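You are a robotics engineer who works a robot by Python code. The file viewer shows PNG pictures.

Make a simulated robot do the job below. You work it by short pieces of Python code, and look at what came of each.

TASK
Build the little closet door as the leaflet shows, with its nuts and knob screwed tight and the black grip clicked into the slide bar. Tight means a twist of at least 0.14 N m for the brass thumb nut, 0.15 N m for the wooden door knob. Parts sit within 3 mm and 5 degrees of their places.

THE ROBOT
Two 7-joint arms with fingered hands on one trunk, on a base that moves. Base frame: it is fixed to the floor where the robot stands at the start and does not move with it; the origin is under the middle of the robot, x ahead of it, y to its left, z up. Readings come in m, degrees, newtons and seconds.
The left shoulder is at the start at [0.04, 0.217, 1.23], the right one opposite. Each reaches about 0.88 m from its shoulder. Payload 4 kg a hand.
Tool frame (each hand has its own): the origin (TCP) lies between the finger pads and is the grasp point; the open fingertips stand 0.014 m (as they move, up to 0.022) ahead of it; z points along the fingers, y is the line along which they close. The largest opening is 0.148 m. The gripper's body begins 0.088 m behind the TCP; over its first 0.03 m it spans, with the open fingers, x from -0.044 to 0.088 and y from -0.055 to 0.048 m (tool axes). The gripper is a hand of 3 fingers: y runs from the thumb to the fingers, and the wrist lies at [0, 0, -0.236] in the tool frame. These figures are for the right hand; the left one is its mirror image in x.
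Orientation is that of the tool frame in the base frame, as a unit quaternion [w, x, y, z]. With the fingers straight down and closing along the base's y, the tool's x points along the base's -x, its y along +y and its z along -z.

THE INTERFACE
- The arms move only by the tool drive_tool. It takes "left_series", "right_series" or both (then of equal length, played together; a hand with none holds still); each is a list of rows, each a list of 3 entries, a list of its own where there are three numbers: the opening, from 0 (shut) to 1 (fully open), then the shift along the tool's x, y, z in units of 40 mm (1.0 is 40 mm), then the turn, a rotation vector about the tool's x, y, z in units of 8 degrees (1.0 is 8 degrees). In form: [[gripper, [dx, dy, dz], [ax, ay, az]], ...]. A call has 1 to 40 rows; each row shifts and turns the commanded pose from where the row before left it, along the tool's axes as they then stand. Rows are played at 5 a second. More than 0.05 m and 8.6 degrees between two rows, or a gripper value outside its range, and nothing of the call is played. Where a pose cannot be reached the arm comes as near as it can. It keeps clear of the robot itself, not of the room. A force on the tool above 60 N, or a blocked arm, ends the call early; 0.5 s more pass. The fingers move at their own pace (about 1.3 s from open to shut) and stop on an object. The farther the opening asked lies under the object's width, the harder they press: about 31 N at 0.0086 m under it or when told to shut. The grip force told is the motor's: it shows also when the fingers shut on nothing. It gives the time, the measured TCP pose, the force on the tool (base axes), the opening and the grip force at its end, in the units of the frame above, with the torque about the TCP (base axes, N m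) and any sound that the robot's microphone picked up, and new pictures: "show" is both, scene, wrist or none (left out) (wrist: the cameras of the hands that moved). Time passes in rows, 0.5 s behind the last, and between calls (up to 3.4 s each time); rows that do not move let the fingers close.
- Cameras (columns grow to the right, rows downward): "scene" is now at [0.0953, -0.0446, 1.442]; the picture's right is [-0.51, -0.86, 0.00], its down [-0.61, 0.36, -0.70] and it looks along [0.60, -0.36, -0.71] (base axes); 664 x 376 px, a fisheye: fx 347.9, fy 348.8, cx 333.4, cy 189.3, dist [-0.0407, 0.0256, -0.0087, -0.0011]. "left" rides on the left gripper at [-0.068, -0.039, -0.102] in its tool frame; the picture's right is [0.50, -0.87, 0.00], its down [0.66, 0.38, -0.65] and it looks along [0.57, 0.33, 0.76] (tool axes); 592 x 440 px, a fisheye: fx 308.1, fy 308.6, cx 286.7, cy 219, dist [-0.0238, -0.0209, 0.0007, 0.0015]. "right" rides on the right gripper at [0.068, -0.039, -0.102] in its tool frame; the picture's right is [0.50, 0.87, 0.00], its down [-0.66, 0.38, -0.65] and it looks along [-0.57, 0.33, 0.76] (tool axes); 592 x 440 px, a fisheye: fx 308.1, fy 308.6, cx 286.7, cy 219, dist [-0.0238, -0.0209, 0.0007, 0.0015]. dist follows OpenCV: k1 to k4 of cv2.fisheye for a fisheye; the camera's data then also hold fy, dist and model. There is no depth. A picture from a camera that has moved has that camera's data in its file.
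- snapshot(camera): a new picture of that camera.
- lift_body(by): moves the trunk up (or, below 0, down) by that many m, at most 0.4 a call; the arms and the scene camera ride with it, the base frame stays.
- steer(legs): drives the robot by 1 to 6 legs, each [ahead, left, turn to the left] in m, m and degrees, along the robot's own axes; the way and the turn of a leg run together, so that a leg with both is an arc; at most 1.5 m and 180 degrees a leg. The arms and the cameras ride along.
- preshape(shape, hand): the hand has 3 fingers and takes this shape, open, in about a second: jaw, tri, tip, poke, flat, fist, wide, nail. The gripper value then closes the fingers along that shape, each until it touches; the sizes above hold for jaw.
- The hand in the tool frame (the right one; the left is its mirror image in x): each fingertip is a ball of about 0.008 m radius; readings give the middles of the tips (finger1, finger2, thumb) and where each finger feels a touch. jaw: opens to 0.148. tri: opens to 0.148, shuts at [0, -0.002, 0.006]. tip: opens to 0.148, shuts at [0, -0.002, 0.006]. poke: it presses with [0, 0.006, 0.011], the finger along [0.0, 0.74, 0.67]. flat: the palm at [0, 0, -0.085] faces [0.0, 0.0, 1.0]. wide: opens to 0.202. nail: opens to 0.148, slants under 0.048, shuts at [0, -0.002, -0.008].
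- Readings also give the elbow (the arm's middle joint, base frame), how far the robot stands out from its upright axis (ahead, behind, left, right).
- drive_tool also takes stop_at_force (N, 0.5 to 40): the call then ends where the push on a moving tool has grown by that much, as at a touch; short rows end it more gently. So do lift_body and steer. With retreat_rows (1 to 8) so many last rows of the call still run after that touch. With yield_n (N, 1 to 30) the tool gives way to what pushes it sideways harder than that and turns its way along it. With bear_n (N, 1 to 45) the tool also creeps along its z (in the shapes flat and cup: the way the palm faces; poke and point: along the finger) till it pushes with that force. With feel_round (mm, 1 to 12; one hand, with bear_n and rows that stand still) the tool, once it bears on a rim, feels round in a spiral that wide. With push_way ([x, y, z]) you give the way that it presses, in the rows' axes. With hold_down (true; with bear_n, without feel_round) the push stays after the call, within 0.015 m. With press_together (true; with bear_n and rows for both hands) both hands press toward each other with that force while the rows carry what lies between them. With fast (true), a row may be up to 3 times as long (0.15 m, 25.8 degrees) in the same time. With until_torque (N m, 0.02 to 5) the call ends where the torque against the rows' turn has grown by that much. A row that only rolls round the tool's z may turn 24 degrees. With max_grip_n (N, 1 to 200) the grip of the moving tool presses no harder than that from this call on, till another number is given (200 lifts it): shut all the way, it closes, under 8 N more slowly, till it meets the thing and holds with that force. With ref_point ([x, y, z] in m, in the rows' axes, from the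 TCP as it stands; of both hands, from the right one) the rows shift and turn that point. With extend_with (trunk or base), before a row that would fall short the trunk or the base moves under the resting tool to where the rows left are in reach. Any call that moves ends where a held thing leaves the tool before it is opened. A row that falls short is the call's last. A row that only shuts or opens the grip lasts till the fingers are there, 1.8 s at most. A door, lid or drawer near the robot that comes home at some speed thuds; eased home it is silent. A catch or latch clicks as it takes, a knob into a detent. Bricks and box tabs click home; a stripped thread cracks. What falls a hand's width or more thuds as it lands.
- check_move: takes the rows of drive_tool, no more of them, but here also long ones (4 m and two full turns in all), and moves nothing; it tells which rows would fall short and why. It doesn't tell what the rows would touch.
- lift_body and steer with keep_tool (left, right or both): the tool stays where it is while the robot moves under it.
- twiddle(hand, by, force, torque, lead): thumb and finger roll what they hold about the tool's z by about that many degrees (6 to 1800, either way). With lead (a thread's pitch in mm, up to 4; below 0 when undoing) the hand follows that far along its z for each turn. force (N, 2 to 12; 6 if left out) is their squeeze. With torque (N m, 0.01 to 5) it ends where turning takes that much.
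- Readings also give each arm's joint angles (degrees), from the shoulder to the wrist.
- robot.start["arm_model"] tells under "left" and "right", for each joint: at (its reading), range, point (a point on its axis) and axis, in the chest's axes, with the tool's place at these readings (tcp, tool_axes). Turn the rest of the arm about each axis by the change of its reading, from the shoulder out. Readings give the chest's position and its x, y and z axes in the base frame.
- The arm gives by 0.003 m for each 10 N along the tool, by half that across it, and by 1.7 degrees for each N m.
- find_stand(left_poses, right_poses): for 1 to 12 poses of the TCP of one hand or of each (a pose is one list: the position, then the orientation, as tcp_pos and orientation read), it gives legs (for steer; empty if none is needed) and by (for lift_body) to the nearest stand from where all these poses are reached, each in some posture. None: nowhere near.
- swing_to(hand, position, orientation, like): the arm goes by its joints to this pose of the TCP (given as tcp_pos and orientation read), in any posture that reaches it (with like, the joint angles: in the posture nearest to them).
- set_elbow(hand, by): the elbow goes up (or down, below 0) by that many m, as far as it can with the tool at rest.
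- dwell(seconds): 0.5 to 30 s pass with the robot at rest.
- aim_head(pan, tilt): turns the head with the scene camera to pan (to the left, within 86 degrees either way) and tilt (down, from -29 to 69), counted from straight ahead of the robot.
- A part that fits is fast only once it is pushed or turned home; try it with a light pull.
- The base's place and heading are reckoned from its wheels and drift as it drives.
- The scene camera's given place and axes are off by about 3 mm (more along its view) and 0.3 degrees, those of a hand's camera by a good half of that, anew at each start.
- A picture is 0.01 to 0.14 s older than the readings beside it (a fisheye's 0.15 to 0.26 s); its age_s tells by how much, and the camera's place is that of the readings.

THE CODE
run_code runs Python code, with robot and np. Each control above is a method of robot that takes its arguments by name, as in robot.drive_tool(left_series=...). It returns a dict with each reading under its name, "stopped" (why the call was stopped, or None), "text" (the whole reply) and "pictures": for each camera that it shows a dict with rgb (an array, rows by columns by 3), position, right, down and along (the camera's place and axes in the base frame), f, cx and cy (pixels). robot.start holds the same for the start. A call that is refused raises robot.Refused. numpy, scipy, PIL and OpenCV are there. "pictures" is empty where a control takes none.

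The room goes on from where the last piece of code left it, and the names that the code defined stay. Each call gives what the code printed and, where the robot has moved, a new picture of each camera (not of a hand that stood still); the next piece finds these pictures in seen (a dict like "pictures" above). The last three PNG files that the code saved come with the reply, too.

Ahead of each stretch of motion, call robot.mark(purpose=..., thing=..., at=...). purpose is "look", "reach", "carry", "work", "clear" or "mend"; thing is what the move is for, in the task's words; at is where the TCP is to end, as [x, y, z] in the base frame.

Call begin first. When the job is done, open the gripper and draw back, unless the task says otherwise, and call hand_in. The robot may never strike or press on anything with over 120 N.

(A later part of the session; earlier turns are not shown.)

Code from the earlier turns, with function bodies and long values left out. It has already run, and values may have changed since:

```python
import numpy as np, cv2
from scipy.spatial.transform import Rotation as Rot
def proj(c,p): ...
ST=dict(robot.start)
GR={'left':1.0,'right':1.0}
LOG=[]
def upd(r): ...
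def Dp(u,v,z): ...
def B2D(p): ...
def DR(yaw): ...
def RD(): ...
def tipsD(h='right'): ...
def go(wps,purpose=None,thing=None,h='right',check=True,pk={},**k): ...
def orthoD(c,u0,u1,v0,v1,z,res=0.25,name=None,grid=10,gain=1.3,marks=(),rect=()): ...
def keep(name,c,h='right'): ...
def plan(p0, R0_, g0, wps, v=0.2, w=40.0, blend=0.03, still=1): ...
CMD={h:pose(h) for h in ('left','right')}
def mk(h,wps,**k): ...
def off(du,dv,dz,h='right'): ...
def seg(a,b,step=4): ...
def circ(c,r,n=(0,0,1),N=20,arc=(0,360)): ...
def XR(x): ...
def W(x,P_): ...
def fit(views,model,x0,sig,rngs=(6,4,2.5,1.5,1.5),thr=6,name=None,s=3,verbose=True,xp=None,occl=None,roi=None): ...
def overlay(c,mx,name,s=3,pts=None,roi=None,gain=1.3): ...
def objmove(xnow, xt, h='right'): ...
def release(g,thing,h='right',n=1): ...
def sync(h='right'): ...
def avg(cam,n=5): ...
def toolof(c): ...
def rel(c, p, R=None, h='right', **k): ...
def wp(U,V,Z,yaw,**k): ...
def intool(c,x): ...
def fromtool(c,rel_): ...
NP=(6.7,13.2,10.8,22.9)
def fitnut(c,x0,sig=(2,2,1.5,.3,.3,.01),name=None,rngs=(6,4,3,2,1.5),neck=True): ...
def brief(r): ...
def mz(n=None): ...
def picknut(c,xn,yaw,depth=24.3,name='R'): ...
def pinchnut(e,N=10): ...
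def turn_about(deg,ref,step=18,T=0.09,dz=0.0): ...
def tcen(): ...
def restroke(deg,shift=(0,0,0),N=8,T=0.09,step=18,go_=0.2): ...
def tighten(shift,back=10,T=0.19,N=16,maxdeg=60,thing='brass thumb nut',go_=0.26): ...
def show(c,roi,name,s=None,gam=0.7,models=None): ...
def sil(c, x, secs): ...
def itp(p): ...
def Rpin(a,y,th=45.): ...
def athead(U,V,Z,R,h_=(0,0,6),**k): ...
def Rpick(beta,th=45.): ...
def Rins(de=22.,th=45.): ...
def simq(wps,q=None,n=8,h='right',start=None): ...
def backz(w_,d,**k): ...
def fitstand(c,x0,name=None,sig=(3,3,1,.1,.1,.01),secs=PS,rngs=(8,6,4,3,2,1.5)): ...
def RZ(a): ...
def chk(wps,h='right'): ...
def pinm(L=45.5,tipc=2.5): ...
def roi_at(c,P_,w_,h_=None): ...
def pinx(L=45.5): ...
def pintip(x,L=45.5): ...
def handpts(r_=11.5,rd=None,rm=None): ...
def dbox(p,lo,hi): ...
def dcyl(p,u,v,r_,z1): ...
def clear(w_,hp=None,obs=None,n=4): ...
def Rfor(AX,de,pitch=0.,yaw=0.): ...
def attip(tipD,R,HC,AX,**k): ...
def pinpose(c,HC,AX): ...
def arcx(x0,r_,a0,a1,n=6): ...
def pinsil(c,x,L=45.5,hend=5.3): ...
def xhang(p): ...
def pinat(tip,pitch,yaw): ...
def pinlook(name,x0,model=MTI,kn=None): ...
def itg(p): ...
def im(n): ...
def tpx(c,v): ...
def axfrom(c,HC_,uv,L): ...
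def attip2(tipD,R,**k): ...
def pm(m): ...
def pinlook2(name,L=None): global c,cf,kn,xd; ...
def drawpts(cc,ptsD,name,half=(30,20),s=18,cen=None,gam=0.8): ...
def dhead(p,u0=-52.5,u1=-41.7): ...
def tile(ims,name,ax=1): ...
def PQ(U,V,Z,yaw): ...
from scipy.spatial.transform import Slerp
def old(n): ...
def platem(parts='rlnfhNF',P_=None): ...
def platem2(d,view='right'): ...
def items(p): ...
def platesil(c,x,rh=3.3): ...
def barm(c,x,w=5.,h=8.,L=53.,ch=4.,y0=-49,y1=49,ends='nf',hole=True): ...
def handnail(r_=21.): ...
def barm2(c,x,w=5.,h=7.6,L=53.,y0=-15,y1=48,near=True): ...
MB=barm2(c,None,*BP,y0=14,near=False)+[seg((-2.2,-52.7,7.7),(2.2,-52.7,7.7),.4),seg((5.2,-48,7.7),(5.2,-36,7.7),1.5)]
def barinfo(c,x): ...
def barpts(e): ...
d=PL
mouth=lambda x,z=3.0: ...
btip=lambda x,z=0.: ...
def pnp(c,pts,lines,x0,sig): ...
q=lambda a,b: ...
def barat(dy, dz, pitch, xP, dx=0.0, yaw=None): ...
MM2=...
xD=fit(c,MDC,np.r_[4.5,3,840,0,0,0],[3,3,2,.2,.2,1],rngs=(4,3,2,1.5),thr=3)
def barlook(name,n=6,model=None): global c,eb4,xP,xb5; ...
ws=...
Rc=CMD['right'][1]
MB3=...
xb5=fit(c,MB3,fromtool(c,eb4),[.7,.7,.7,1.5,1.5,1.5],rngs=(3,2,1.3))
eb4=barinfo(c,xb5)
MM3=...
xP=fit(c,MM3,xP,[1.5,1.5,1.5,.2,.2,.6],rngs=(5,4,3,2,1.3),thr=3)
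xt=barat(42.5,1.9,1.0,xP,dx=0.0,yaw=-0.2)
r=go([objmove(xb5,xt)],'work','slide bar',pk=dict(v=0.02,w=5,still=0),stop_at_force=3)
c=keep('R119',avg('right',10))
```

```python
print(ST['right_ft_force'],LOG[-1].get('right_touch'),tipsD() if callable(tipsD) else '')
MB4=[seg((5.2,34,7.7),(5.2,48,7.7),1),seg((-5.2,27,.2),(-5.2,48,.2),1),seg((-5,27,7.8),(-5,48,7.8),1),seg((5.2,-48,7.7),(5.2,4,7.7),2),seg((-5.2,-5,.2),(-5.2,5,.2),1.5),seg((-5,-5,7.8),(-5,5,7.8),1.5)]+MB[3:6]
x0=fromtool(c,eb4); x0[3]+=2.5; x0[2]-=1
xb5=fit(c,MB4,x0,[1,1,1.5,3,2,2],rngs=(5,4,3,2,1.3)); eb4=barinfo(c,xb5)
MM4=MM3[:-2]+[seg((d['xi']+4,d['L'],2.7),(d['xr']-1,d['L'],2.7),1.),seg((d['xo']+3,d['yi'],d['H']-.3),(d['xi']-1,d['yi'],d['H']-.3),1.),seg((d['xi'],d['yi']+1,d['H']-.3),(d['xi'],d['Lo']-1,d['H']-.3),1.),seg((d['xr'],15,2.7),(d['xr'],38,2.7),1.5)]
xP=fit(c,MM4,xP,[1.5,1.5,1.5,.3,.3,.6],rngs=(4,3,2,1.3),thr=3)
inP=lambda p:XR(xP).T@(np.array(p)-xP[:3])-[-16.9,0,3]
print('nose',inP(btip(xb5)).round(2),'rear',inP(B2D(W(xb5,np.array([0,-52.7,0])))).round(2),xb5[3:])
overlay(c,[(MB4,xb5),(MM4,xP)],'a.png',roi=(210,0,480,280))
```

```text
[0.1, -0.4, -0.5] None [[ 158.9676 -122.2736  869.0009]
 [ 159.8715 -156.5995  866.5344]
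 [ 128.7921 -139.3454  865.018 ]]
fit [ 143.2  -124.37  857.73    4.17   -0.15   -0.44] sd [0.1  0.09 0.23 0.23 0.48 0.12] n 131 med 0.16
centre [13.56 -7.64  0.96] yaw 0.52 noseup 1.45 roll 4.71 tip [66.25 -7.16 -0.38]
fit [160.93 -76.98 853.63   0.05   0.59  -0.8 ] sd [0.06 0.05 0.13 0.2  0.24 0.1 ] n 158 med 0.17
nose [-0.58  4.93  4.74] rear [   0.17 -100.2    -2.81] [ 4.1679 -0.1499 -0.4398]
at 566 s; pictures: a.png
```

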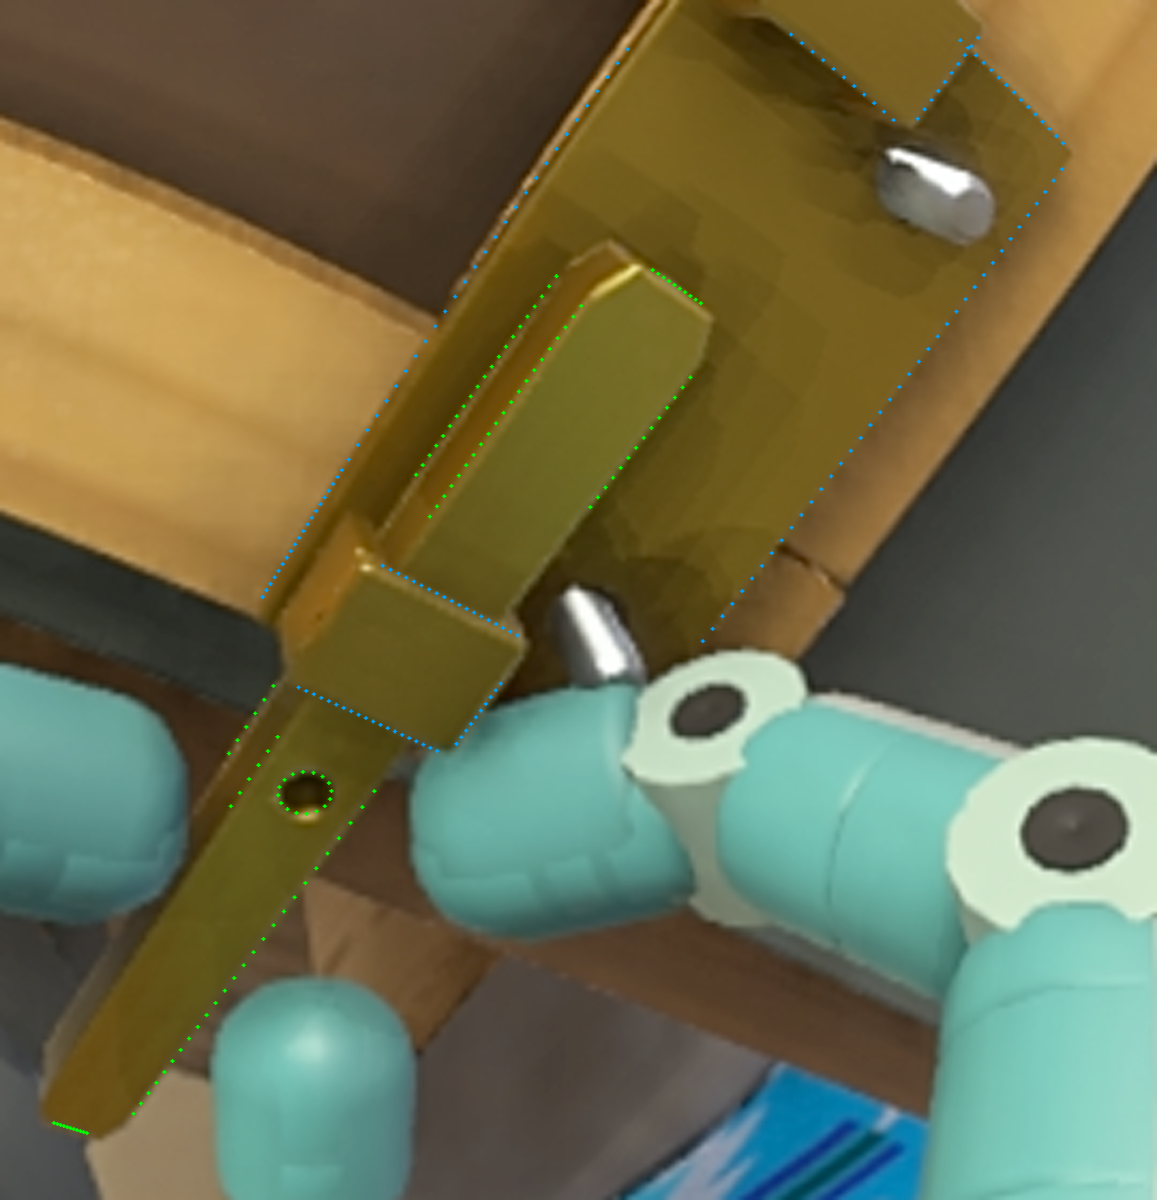

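```python
def dbar(p,x=None):
    x=xb5 if x is None else x; l=XR(x).T@(p-x[:3]); return dbox(l,(-5.2,-52.7,0),(5.2,52.7,8))
rear=B2D(W(xb5,np.array([0,-52.7,4]))); print(rear)
Rv=DR(xP[5]+150)
wv=dict(p=Dp(rear[0],rear[1]-21,rear[2]-9.5),R=Rv)
pt,Rt=toolof(c); w1=dict(p=pt+RD()@np.array([0,-0.05,-0.003]),R=Rt)
seq=plan(pt,Rt,.17,[dict(w1,v=0.08),dict(wv,g=0.0)],v=0.08,w=38,blend=0.008)
for p_,R_,g_ in seq: print(B2D(p_).round(),g_,clear(dict(p=p_,R=R_),handnail(20),{'bar':dbar},1),clear(dict(p=p_,R=R_),handnail(7),{'bar':dbar},1))
ws=[rel(c,w1['p'],v=0.08),rel(c,wv['p'],Rv,g=0.0)]
print(robot.check_move(right_series=mk('right',ws,v=0.08,w=38,blend=0.008))['text'][:300])
```

```text
[ 142.7934 -177.2226  857.8864]
[ 151. -146.  858.] 0.17 [('th0/bar', -0.2)] [('th0/bar', -6.1)]
[ 151. -162.  857.] 0.17 [('th0/bar', -0.3)] [('th0/bar', -5.9)]
[ 151. -177.  856.] 0.17 [('th0/bar', -0.4)] [('th0/bar', -5.7)]
[ 149. -189.  855.] 0.0 [('f10/bar', 4.4)] [('f10/bar', -0.4)]
[ 148. -192.  853.] 0.0 [('f10/bar', 4.6)] [('f10/bar', 1.1)]
[ 146. -195.  851.] 0.0 [('f10/bar', 5.3)] [('f10/bar', 2.8)]
[ 144. -197.  849.] 0.0 [('f10/bar', 7.3)] [('f10/bar', 5.6)]
[ 143. -198.  848.] 0.0 [('th0/bar', 8.2)] [('th0/bar', 6.7)]
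[ 143. -198.  848.] 0.0 [('th0/bar', 8.2)] [('th0/bar', 6.7)]
every row is in reach
right fingertips at the last pose, as now bent (base frame): [[0.364, -0.217, 0.858], [0.341, -0.193, 0.858], [0.375, -0.183, 0.857]]
at 566 s; pictures: scene
```

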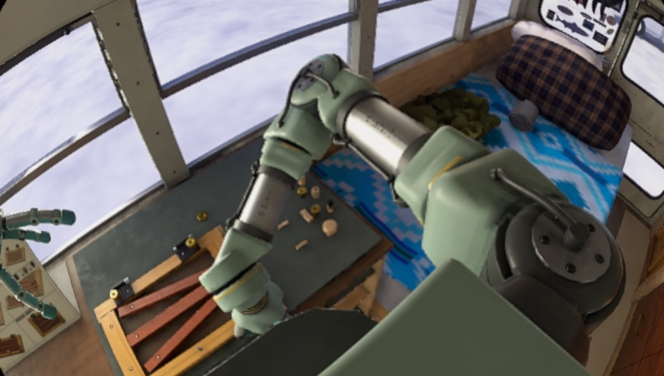

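```python
Rc=CMD['right'][1]; wvr=rel(c,wv['p'],Rv,g=0.0)
Rmid=Slerp([0,1],Rot.from_matrix([Rc,wvr['R']]))(0.45).as_matrix()
ws=[dict(p=off(-1.8,-7,0),R=Rc,v=0.05),dict(p=off(-2,-48,-3),R=Rc,v=0.08),dict(p=(off(-2,-53,-3)+wvr['p'])/2,R=Rmid),wvr]
r=go(ws,'reach','slide bar',pk=dict(v=0.08,w=38,blend=0.006,still=3),max_grip_n=8)
c=keep('R120',avg('right',10))
MB5=[seg((5.2,-44,7.7),(5.2,4,7.7),2),seg((-5.2,-44,7.7),(-5.2,4,7.7),2),circ((0,0,7.7),2.3,N=16),seg((-2.2,-52.7,7.7),(2.2,-52.7,7.7),.4)]
overlay(c,[(MB5,xb5),(MM2,xP)],'a.png',roi=(200,0,380,260))
```

```text
right t=568.8 D=[ 144.1 -198.   848.2] yaw=149.31 lean=[-0.16 -0.32] gap=0.0 gf=8.4 Fuvz=[ 0.1  0.2 -0.1] Muvz=[ 0.01 -0.03 -0.01] q=[69, 25, -118, 131, -157, 93, 29] elz=1.17
   tips [[7.0, 3.5, -8.1], [-5.5, 3.8, -9.3], [0.3, -6.8, -8.4]]
  | right_mean force: [0.33, 0.18, -0.07]
at 569 s; pictures: scene, right, a.png
```

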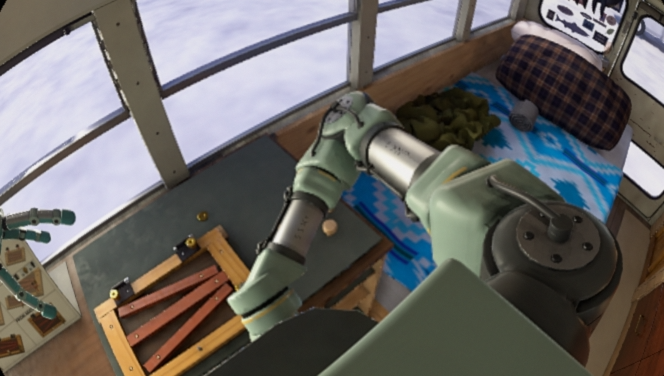

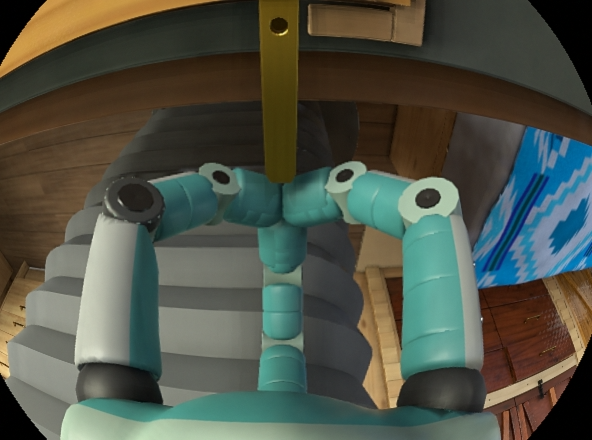

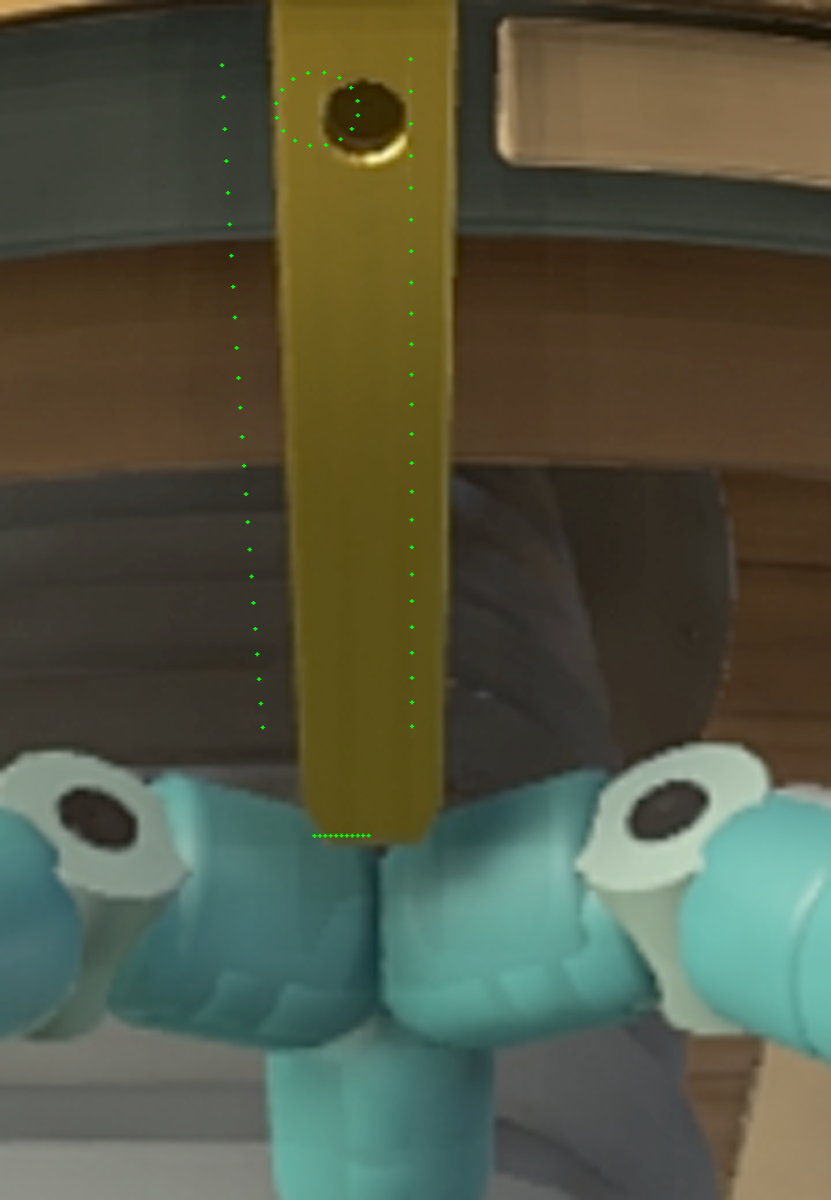

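```python
xb6=fit(c,MB5,xb5+[2.7,-0.5,0,0,0,-0.5],[2,2,1,1,1,2],rngs=(4,3,2,1.3)); e=intool(c,xb6)
A_=np.array([[np.cos(np.radians(-30)),np.sin(np.radians(-30)),0],[np.sin(np.radians(30)),np.cos(np.radians(30)),0],[0,0,1]])
print('tail in V axes (fwd,right,down)',(A_@(e[0]+e[1]@[0,-52.7,4])).round(2),'dir',(A_@e[1][:,1]).round(4))
ya=np.radians(xb6[5]-0.3); dv=np.array([-np.sin(ya),np.cos(ya),0]); Rc=CMD['right'][1]
ws=[dict(p=off(*(dv*7+[-0.2,0,0.3])),R=Rc,v=0.025),dict(p=off(*(dv*19+[-0.3,0,4.3])),R=Rc,v=0.02),dict(p=off(*(dv*40+[-0.3,0,5.0])),R=Rc,v=0.02)]
r=go(ws,'work','slide bar',pk=dict(blend=0.003,still=2),stop_at_force=3)
c=keep('R121',avg('right',10))
MB6=[seg((5.2,-44,7.7),(5.2,-22,7.7),2),seg((-5.2,-44,7.7),(-5.2,-22,7.7),2),circ((0,0,7.7),2.3,N=16),seg((-2.2,-52.7,7.7),(2.2,-52.7,7.7),.4)]
show(c,(190,0,410,240),'a.png',5)
cL=keep('L121',avg('left',8)); uv=proj(cL,np.array([Dp(150,-80,860)]))[0]; show(cL,(int(uv[0])-50,int(uv[1])-30,int(uv[0])+40,int(uv[1])+30),'b.png',12)
```

```text
fit [ 145.8  -125.21  856.35    3.78   -0.26   -0.76] sd [0.14 0.11 0.47 0.45 0.98 0.13] n 75 med 0.13
tail in V axes (fwd,right,down) [20.69  0.7  -8.52] dir [ 0.9973  0.0015 -0.0741]
right t=571.6 D=[ 142.6 -158.4  854.3] yaw=149.31 lean=[-0.16 -0.32] gap=0.0 gf=3.7 Fuvz=[-0.4 -1.  -0.9] Muvz=[ 0.   -0.01  0.01] q=[72, 26, -115, 126, -150, 89, 23] elz=1.18
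   tips [[5.7, 3.9, -7.5], [-5.6, 3.8, -8.2], [-0.2, -6.1, -8.0]]
  | right_mean force: [-0.2, -0.09, 0.01]
a.png origin 190 0 scale 5
b.png origin 196 47 scale 12
at 572 s; pictures: scene, right, a.png, b.png
```

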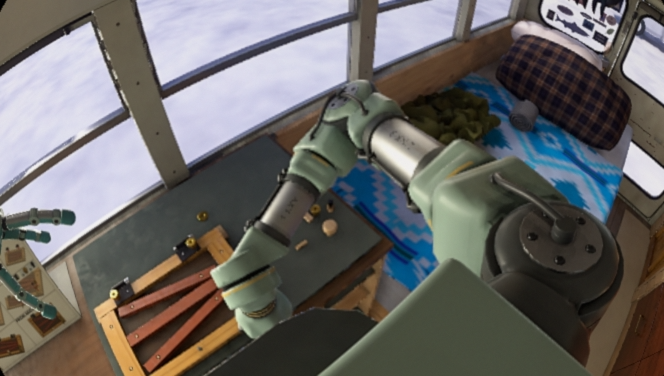

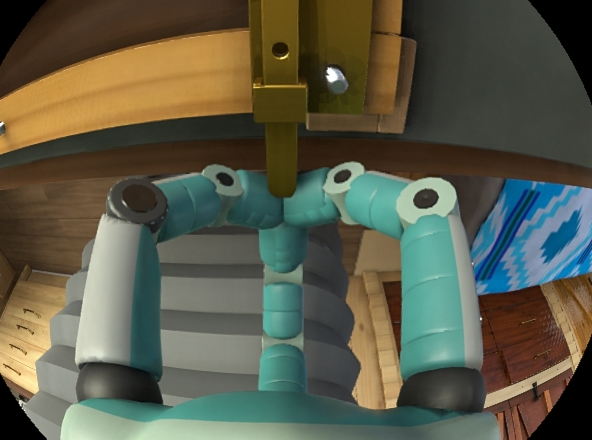

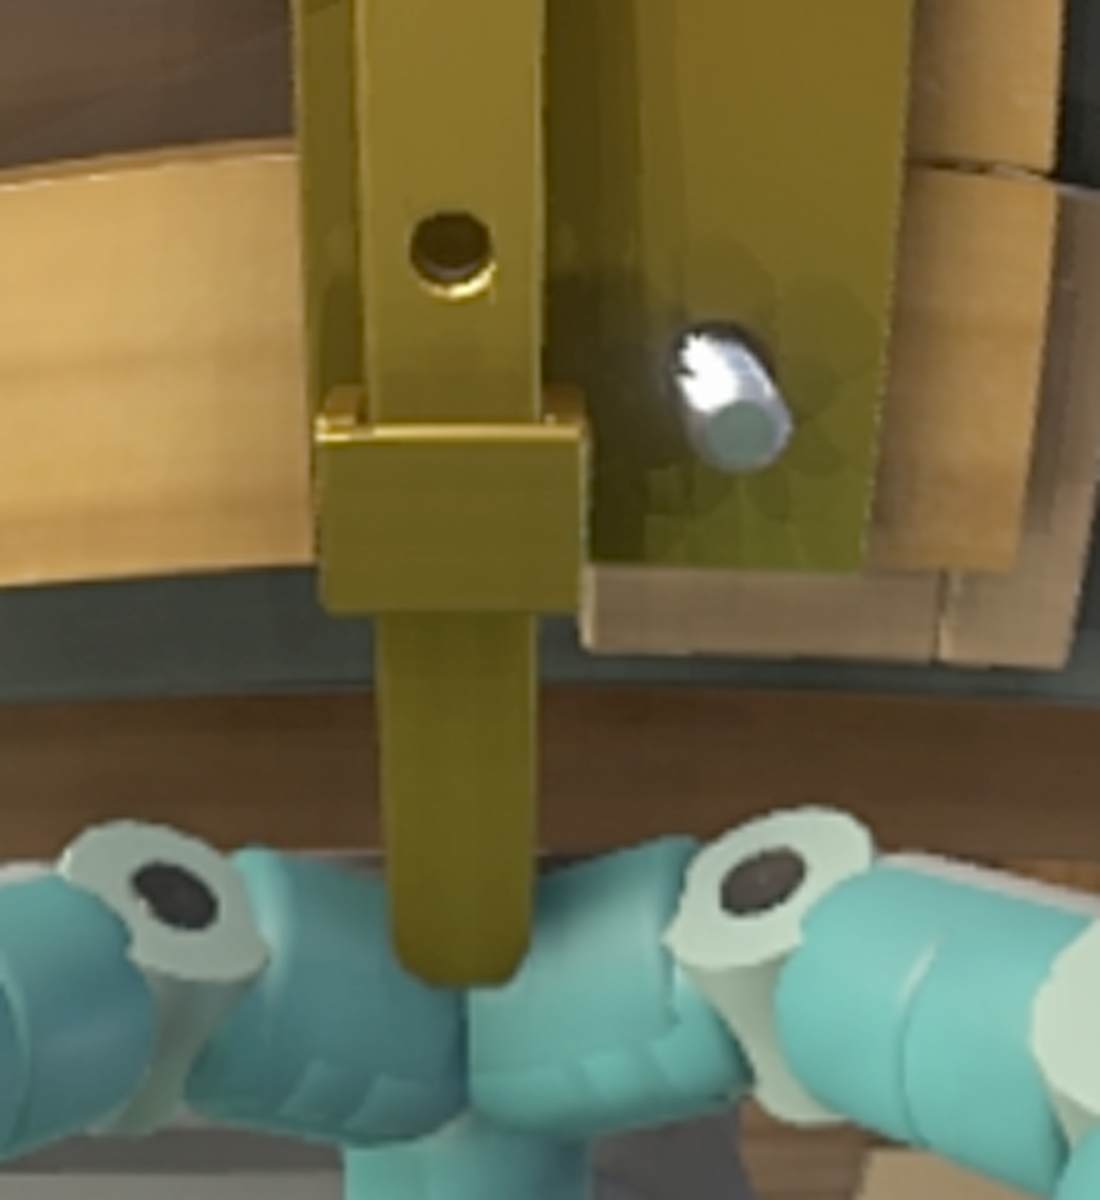

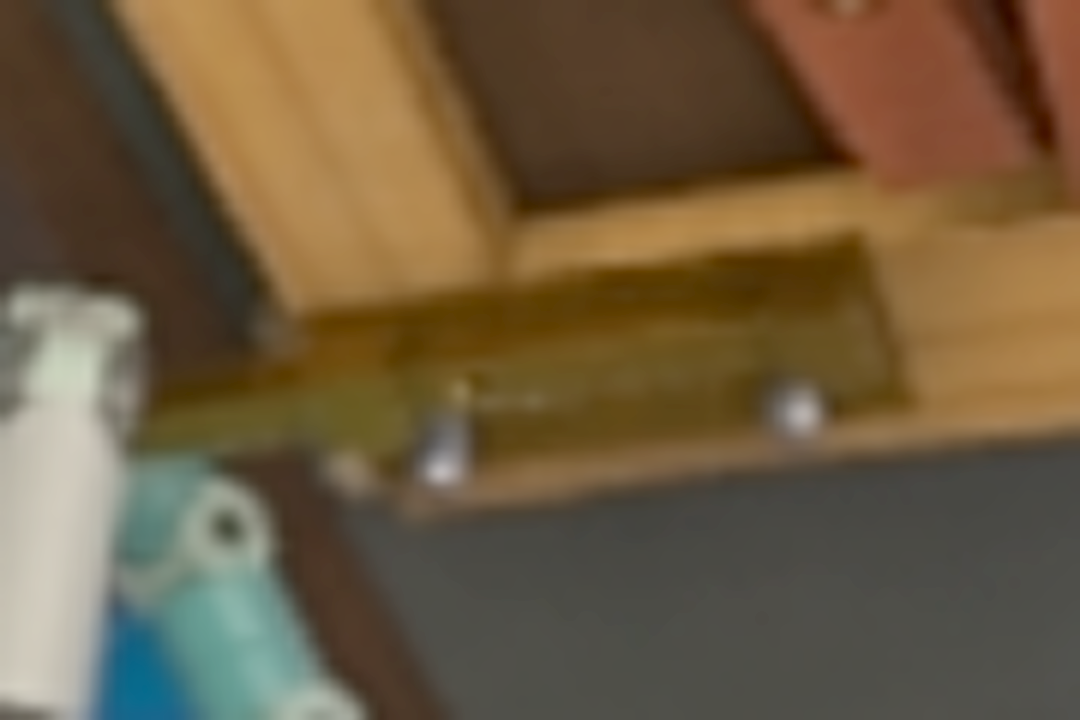

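```python
def latchlook(c,name='a.png'):
    global xb6,xP,xD
    MB6=[seg((5.2,-47,7.7),(5.2,-41,7.7),1),seg((-5.2,-47,7.7),(-5.2,-41,7.7),1),seg((5.2,-7,7.7),(5.2,12,7.7),1.5),seg((-5.2,-7,7.7),(-5.2,12,7.7),1.5),circ((0,0,7.7),2.4,N=20),seg((-2.2,-52.7,7.7),(2.2,-52.7,7.7),.4)]
    xb6=fit(c,MB6,xb6,[2,2,1,.5,.5,1],rngs=(6,4,3,2,1.3))
    MM5=[seg((d['xo']+.7,-d['Lo'],d['H']-.3),(d['xi']-.7,-d['Lo'],d['H']-.3),.7),seg((d['xi'],-d['Lo']+1,d['H']-.3),(d['xi'],-d['yi']-1,d['H']-.3),.7),seg((d['xo'],-d['Lo']+1,d['H']-.3),(d['xo'],-d['yi']-1,d['H']-.3),.7),
         seg((d['xl'],-24,2.7),(d['xl'],-3,2.7),1.),seg((d['xr'],-38,2.7),(d['xr'],-3,2.7),1.),seg((-8,-d['L'],2.7),(d['xr']-1,-d['L'],2.7),.7)]
    xP=fit(c,MM5,xP,[2,2,1,.3,.3,.6],rngs=(6,4,3,2,1.3),thr=3)
    MD5=[seg((180,-118,13.8),(180,-84,13.8),1.5),seg((170,-90,14),(179,-90,14),.7),seg((170,-120,13.8),(179,-120,13.8),.7),seg((60,-120,13.8),(128,-120,13.8),2),circ((157.5,-105,27.4),2.1),circ((157.5,-105,26.6),2.95,arc=(180,360))]
    xD=fit(c,MD5,np.r_[xP[0]-157.5,xP[1]+80,xP[2]-14,0,0,0],[2,2,1,.2,.2,.6],rngs=(4,3,2,1.3),thr=3)
    overlay(c,[(MB6,xb6),(MM5,xP),(MD5,xD)],name,roi=(190,0,420,220))
    ind=lambda p:XR(xD).T@(np.array(p)-xD[:3])
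    print('hole in plate',(XR(xP).T@(xb6[:3]-xP[:3])).round(2),'in door',ind(xb6[:3]).round(2),'plate in door',ind(xP[:3]).round(2),(xP[5]-xD[5]).round(2),'bar yaw',(xb6[5]-xD[5]).round(2))
xb6=np.r_[145.5,-92,857.7,0,0,-0.7]; xP=np.r_[162,-77,854.2,0,0,-0.6]
latchlook(c)
```

```text
fit [144.4  -93.46 857.23  -0.25  -0.03  -0.33] sd [0.07 0.13 0.41 0.36 0.5  0.18] n 55 med 0.14
fit [161.35 -77.33 854.86  -0.24  -0.07  -0.75] sd [0.06 0.09 0.19 0.25 0.26 0.17] n 127 med 0.21
fit [  4.03   1.42 839.83   0.19   0.08   0.17] sd [0.13 0.32 0.64 0.18 0.15 0.1 ] n 108 med 0.19
hole in plate [-16.73 -16.36   2.32] in door [140.06 -95.25  17.92] plate in door [157.06 -79.18  15.52] -0.93 bar yaw -0.51
at 572 s; pictures: a.png
```

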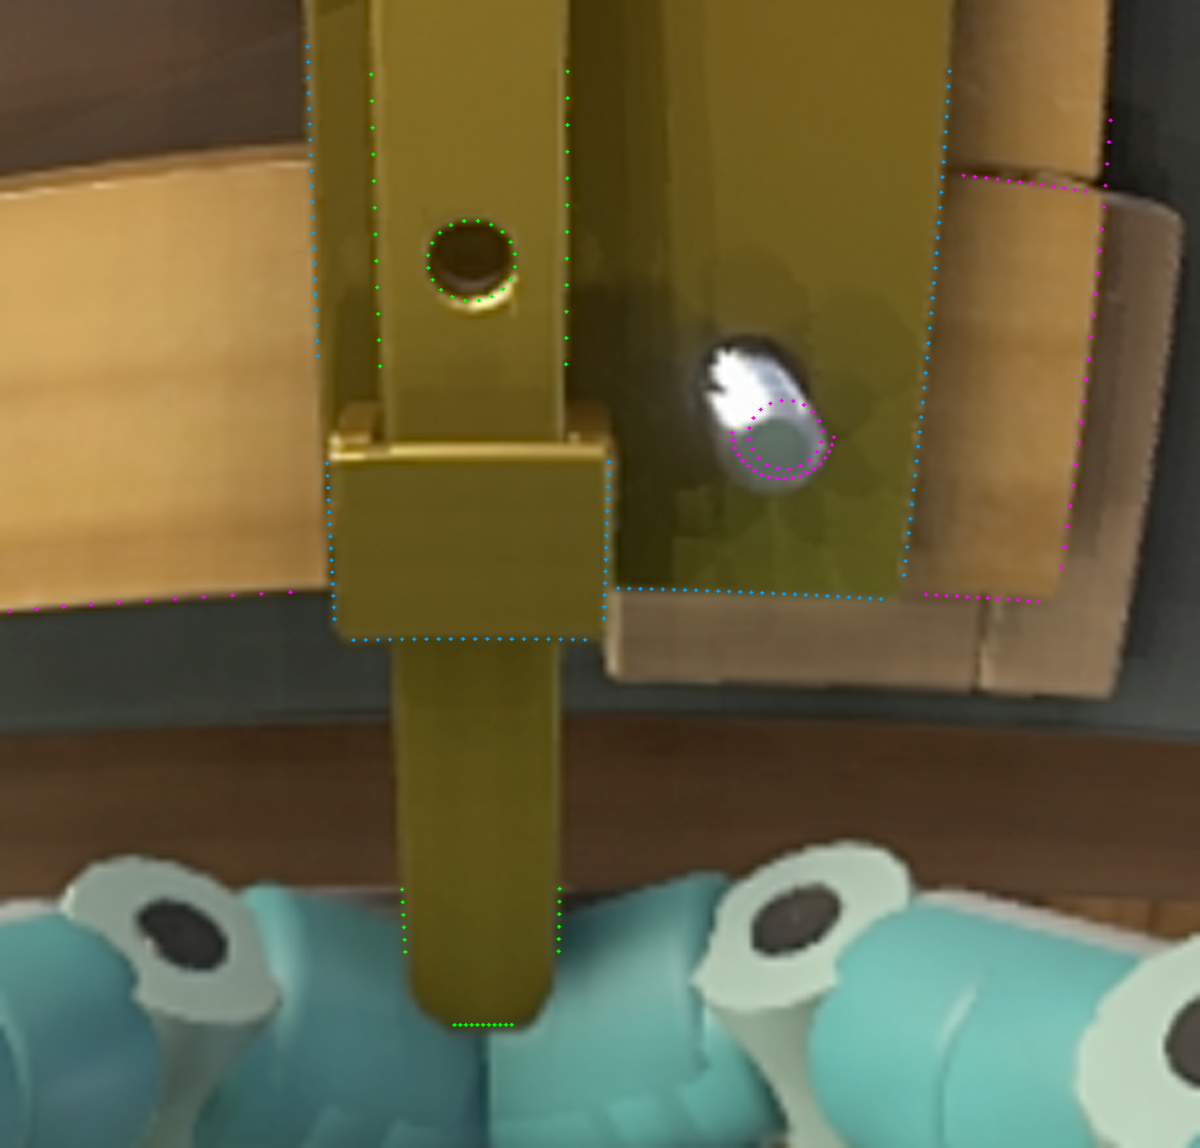

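```python
Rc=CMD['right'][1]
r=go([dict(p=off(0.2,15.5,0),R=Rc)],'work','slide bar',pk=dict(v=0.02,still=2),stop_at_force=3)
c=keep('R122',avg('right',10)); xb6[1]+=15.5; latchlook(c)
```

```text
right t=573.2 D=[ 144.1 -142.2  854.3] yaw=149.31 lean=[-0.16 -0.32] gap=0.0 gf=3.4 Fuvz=[-0.3  0.1 -0.6] Muvz=[-0.03  0.01 -0.02] q=[72, 27, -114, 124, -148, 88, 20] elz=1.18
   tips [[5.7, 3.9, -7.5], [-5.6, 3.8, -8.2], [-0.2, -6.1, -8.0]]
  | right_mean force: [-0.35, 0.55, -0.16]
fit [144.53 -78.21 856.11  -0.27  -0.04  -0.19] sd [0.08 0.13 0.52 0.5  0.5  0.22] n 47 med 0.14
fit [161.33 -77.22 854.28  -0.19  -0.01  -0.81] sd [0.07 0.13 0.21 0.27 0.25 0.19] n 129 med 0.18
fit [  4.05   1.27 839.08   0.14   0.2    0.14] sd [0.16 0.39 0.63 0.18 0.15 0.12] n 106 med 0.12
hole in plate [-16.79  -1.24   1.82] in door [140.22 -79.79  17.69] plate in door [157.03 -78.84  15.92] -0.95 bar yaw -0.34
at 573 s; pictures: scene, right, a.png
```

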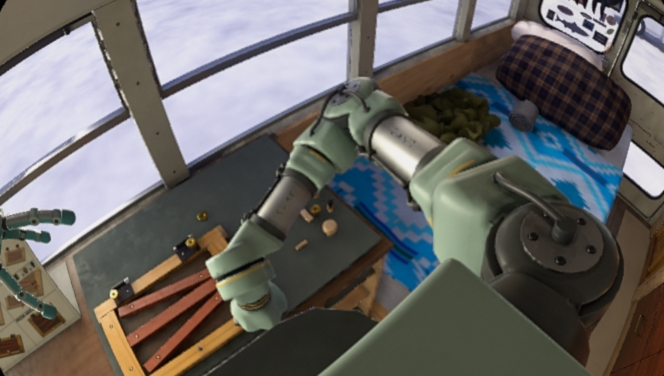

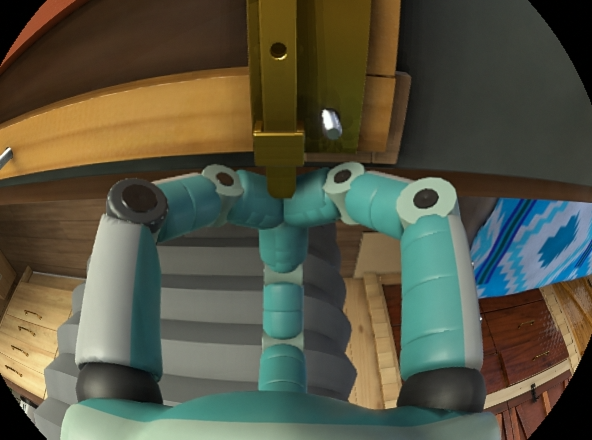

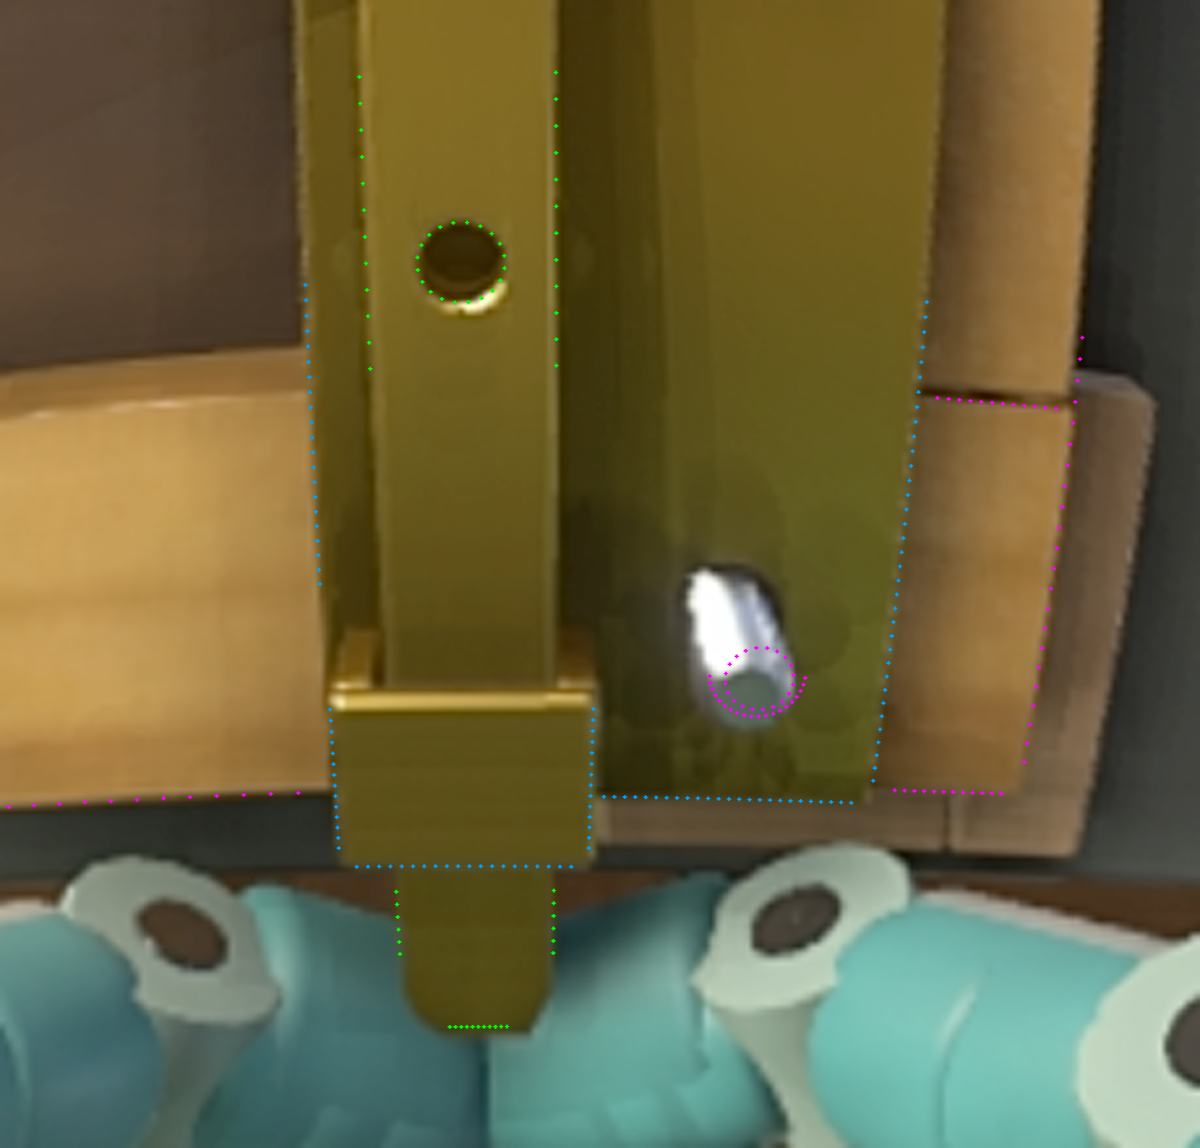

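```python
sync('right'); Rc=CMD['right'][1]
ws=[dict(p=off(0,-7,3),R=Rc,v=0.05),dict(p=off(8,-6,50),R=DR(158),v=0.15),wp(402,76,925,255,g=0.5)]
print(robot.check_move(right_series=mk('right',ws,v=0.2,w=41,blend=0.02))['text'][:200])
robot.mark(purpose='clear',thing='slide bar',at=[float(x) for x in ws[1]['p']])
rows=mk('right',ws,v=0.2,w=41,blend=0.02,still=0)
r=go(ws,'reach','brass thumb nut',pk=dict(v=0.2,w=41,blend=0.02,still=0))
r=upd(robot.preshape(shape='tip',hand='right')); GR['right']=1.0
c=keep('R123',avg('right',8)); cS=keep('S123',avg('scene',8)); cL=keep('L123',avg('left',8))
xn=fitnut(c,np.r_[402,76,831,0,0,0],sig=(4,4,.5,.1,.1,.01),name='a.png',rngs=(9,6,4,3,2,1.5))
uv=proj(cL,np.array([Dp(150,-80,860)]))[0]; show(cL,(int(uv[0])-50,int(uv[1])-30,int(uv[0])+40,int(uv[1])+30),'b.png',12)
```

```text
every row is in reach
right fingertips at the last pose, as now bent (base frame): [[0.565, -0.514, 0.933], [0.559, -0.524, 0.933], [0.553, -0.514, 0.933]]
right t=577.5 D=[404.5  74.7 924.8] yaw=-105.26 lean=[-0.   -0.16] gap=72.4 gf=0.0 Fuvz=[ 0.1 -0.4  0.2] Muvz=[-0.01  0.01 -0.02] q=[96, 46, -126, 83, -100, 69, -150] elz=1.30
   tips [[39.3, 22.3, 6.2], [-38.9, 22.3, 5.7], [1.2, -44.4, 6.0]]
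fit [401.56  74.73 830.85   0.    -0.01   0.  ] sd [0.21 0.1  0.43 0.1  0.1  0.01] n 106 med 0.35
b.png origin 196 46 scale 12
at 578 s; pictures: scene, right, a.png, b.png
```

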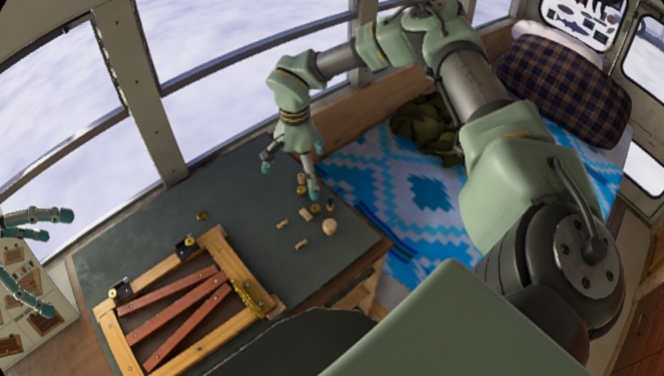

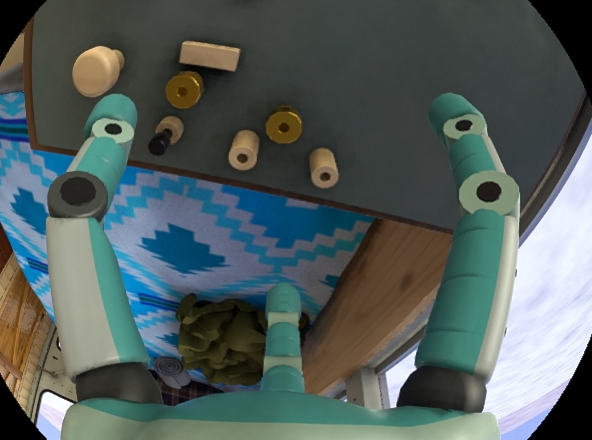

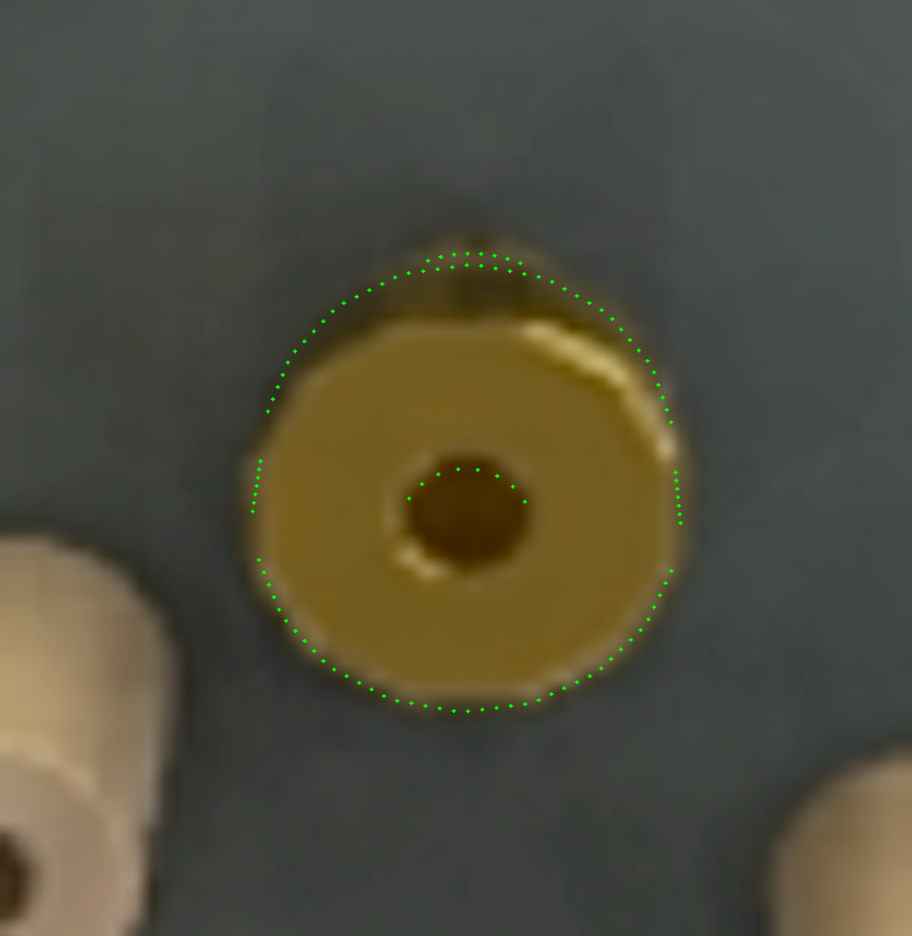

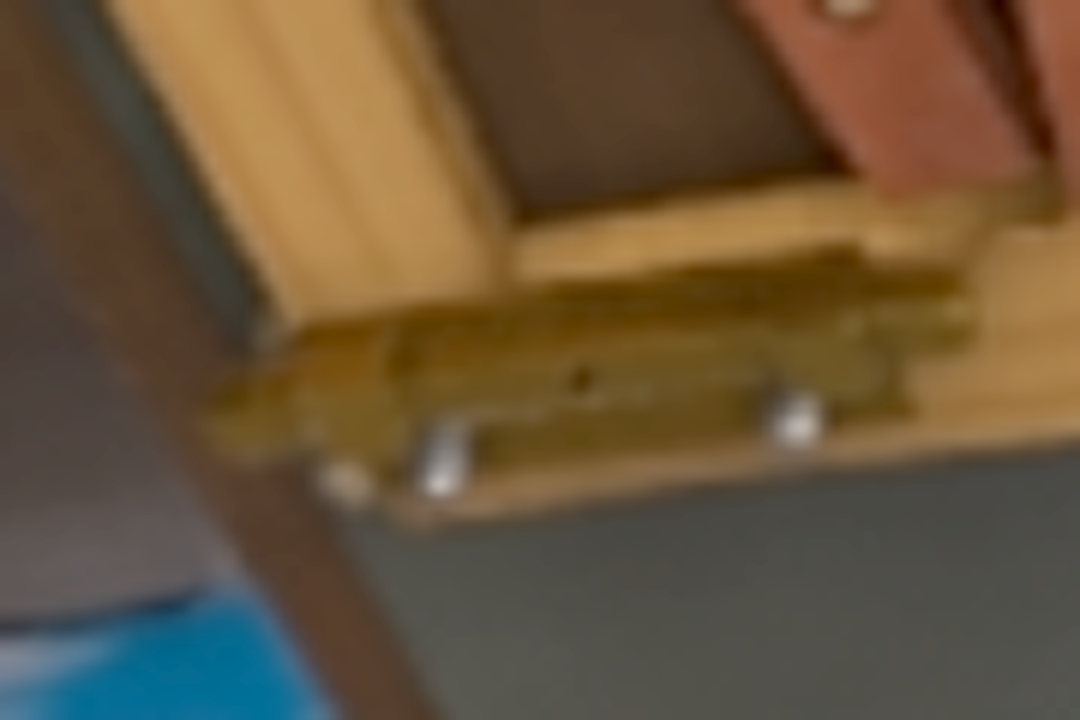

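```python
print(NP)
for r_ in LOG:
    if 345<r_['time']<460 and 'right_tcp_pos' in r_:
        q=r_['right_orientation']; R_=Rot.from_quat([*q[1:],q[0]]).as_matrix()
        T_=[a for a in r_.get('right_touch',[]) if a is not None and not isinstance(a,str)]
        print(round(r_['time'],1),'z',round(r_['right_tcp_pos'][2]*1000,1),'q7',round(r_['right_joint angles'][6]),'gap',round(r_['right_finger_gap']*1000,1),'gf',r_['right_grasp_force'],'Mz',r_['right_torque'][2],'Fz',r_['right_ft_force'][2],'tz',[round(a[2]*1000,1) for a in T_],'S' if r_['stopped'] else '')
xn4=fitnut(c,np.r_[391,3,831,0,0,0],sig=(4,4,.5,.1,.1,.01),rngs=(9,6,4,3,2,1.5))
tile([orthoD(c,340,450,-80,130,842,0.2,gain=1.5)],'a.png')
```

```text
(6.7, 13.2, 10.8, 22.9)
345.8 z 884.4 q7 -126 gap 30.3 gf 0.0 Mz 0.01 Fz 0.3 tz [] 
347.2 z 883.5 q7 -126 gap 17.8 gf 12.8 Mz 0.04 Fz -0.3 tz [4.7, 5.3, 4.9] 
352.4 z 884.0 q7 121 gap 18.3 gf 17.9 Mz 0.19 Fz 0.8 tz [3.7, 4.4, 5.0] S
352.9 z 881.8 q7 121 gap 10.2 gf 18.3 Mz -0.02 Fz -0.6 tz [4.1] 
354.1 z 887.5 q7 121 gap 35.8 gf 0.0 Mz 0.01 Fz 0.3 tz [] 
355.5 z 881.1 q7 105 gap 35.3 gf 0.0 Mz -0.01 Fz 1.0 tz [14.8] 
357.1 z 880.5 q7 105 gap 15.4 gf 12.0 Mz -0.03 Fz -0.1 tz [4.6, 5.6, 6.2] 
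359.2 z 880.5 q7 125 gap 15.3 gf 15.6 Mz 0.22 Fz 0.0 tz [4.9, 5.5, 5.7] S
361.1 z 880.4 q7 125 gap 38.8 gf 0.2 Mz 0.01 Fz 0.0 tz [] 
366.5 z 878.0 q7 -65 gap 40.8 gf 0.1 Mz 0.03 Fz 0.1 tz [] 
367.7 z 856.4 q7 -66 gap 40.8 gf 0.0 Mz 0.02 Fz 0.7 tz [] 
369.8 z 856.1 q7 -66 gap 16.4 gf 10.7 Mz -0.05 Fz -0.7 tz [6.2, 5.2, 5.5] 
374.3 z 906.4 q7 -132 gap 16.8 gf 10.1 Mz -0.01 Fz 0.1 tz [6.2, 4.4, 4.9] 
375.8 z 894.0 q7 -131 gap 17.1 gf 10.1 Mz -0.02 Fz -0.2 tz [6.1, 4.7, 4.8] 
377.5 z 892.0 q7 -131 gap 17.6 gf 10.0 Mz 0.01 Fz 0.5 tz [5.5, 5.3, 4.8] S
379.9 z 885.2 q7 -131 gap 17.4 gf 10.2 Mz -0.02 Fz 0.9 tz [6.4, 4.7, 4.1] S
384.2 z 884.4 q7 143 gap 17.5 gf 10.3 Mz -0.01 Fz 1.3 tz [5.7, 5.0, 5.3] 
390.7 z 883.1 q7 -136 gap 18.5 gf 8.0 Mz -0.03 Fz -0.3 tz [6.1, 4.9, 6.6] 
394.7 z 883.0 q7 144 gap 18.8 gf 7.2 Mz 0.0 Fz 0.2 tz [6.3, 5.6, 5.3] 
400.0 z 881.5 q7 -136 gap 16.7 gf 5.8 Mz 0.01 Fz -0.7 tz [6.3, 6.6, 6.4] 
404.0 z 881.9 q7 143 gap 17.1 gf 8.4 Mz 0.03 Fz -0.1 tz [6.2, 5.5, 4.8] 
409.8 z 883.4 q7 -136 gap 17.1 gf 7.7 Mz 0.0 Fz 0.0 tz [5.9, 5.1, 6.2] 
413.7 z 882.9 q7 143 gap 18.1 gf 5.7 Mz -0.02 Fz 0.0 tz [5.9, 4.5, 6.3] 
418.7 z 883.4 q7 -136 gap 16.6 gf 5.4 Mz 0.01 Fz 0.4 tz [6.5, 6.4, 6.8] 
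422.7 z 881.4 q7 144 gap 17.0 gf 8.0 Mz 0.0 Fz -0.3 tz [5.9, 4.7, 5.3] 
428.0 z 883.1 q7 -136 gap 17.6 gf 5.3 Mz -0.01 Fz -1.1 tz [4.9, 5.2, 5.9] 
430.3 z 882.7 q7 -16 gap 16.5 gf 7.9 Mz 0.09 Fz 0.0 tz [4.6, 5.5, 5.7] S
431.5 z 882.7 q7 -16 gap 33.5 gf 0.0 Mz 0.01 Fz 0.3 tz [] 
433.6 z 880.8 q7 -28 gap 16.7 gf 11.4 Mz -0.02 Fz -0.4 tz [4.6, 5.8, 6.0] 
435.7 z 880.4 q7 -5 gap 15.8 gf 16.1 Mz 0.17 Fz -0.3 tz [5.1, 5.4, 5.7] S
437.1 z 880.5 q7 -5 gap 39.4 gf 0.1 Mz 0.0 Fz 1.1 tz [14.0] 
439.7 z 878.8 q7 -28 gap 14.9 gf 12.2 Mz 0.0 Fz -0.7 tz [6.4, 5.7, 6.1] 
442.2 z 879.2 q7 -6 gap 14.0 gf 17.3 Mz 0.28 Fz 1.5 tz [6.2, 6.1, 6.2] S
443.8 z 880.2 q7 -6 gap 40.2 gf 0.0 Mz 0.06 Fz 3.4 tz [14.1] 
447.3 z 905.7 q7 -36 gap 32.0 gf 0.0 Mz -0.01 Fz 0.3 tz [] 
450.9 z 901.8 q7 -134 gap 32.0 gf 0.1 Mz -0.01 Fz -0.1 tz [] 
452.8 z 886.5 q7 -131 gap 32.0 gf 0.1 Mz -0.01 Fz -0.4 tz [] 
454.4 z 886.8 q7 -131 gap 7.9 gf 6.3 Mz 0.01 Fz 0.6 tz [7.2, 5.9, 6.9] 
456.5 z 921.1 q7 -136 gap 9.4 gf 5.6 Mz 0.0 Fz -1.0 tz [6.9, 3.5, 5.4] 
fit [390.43  10.36 831.88   0.     0.02   0.  ] sd [0.17 0.14 0.43 0.1  0.1  0.01] n 110 med 0.39
at 578 s; pictures: a.png
```

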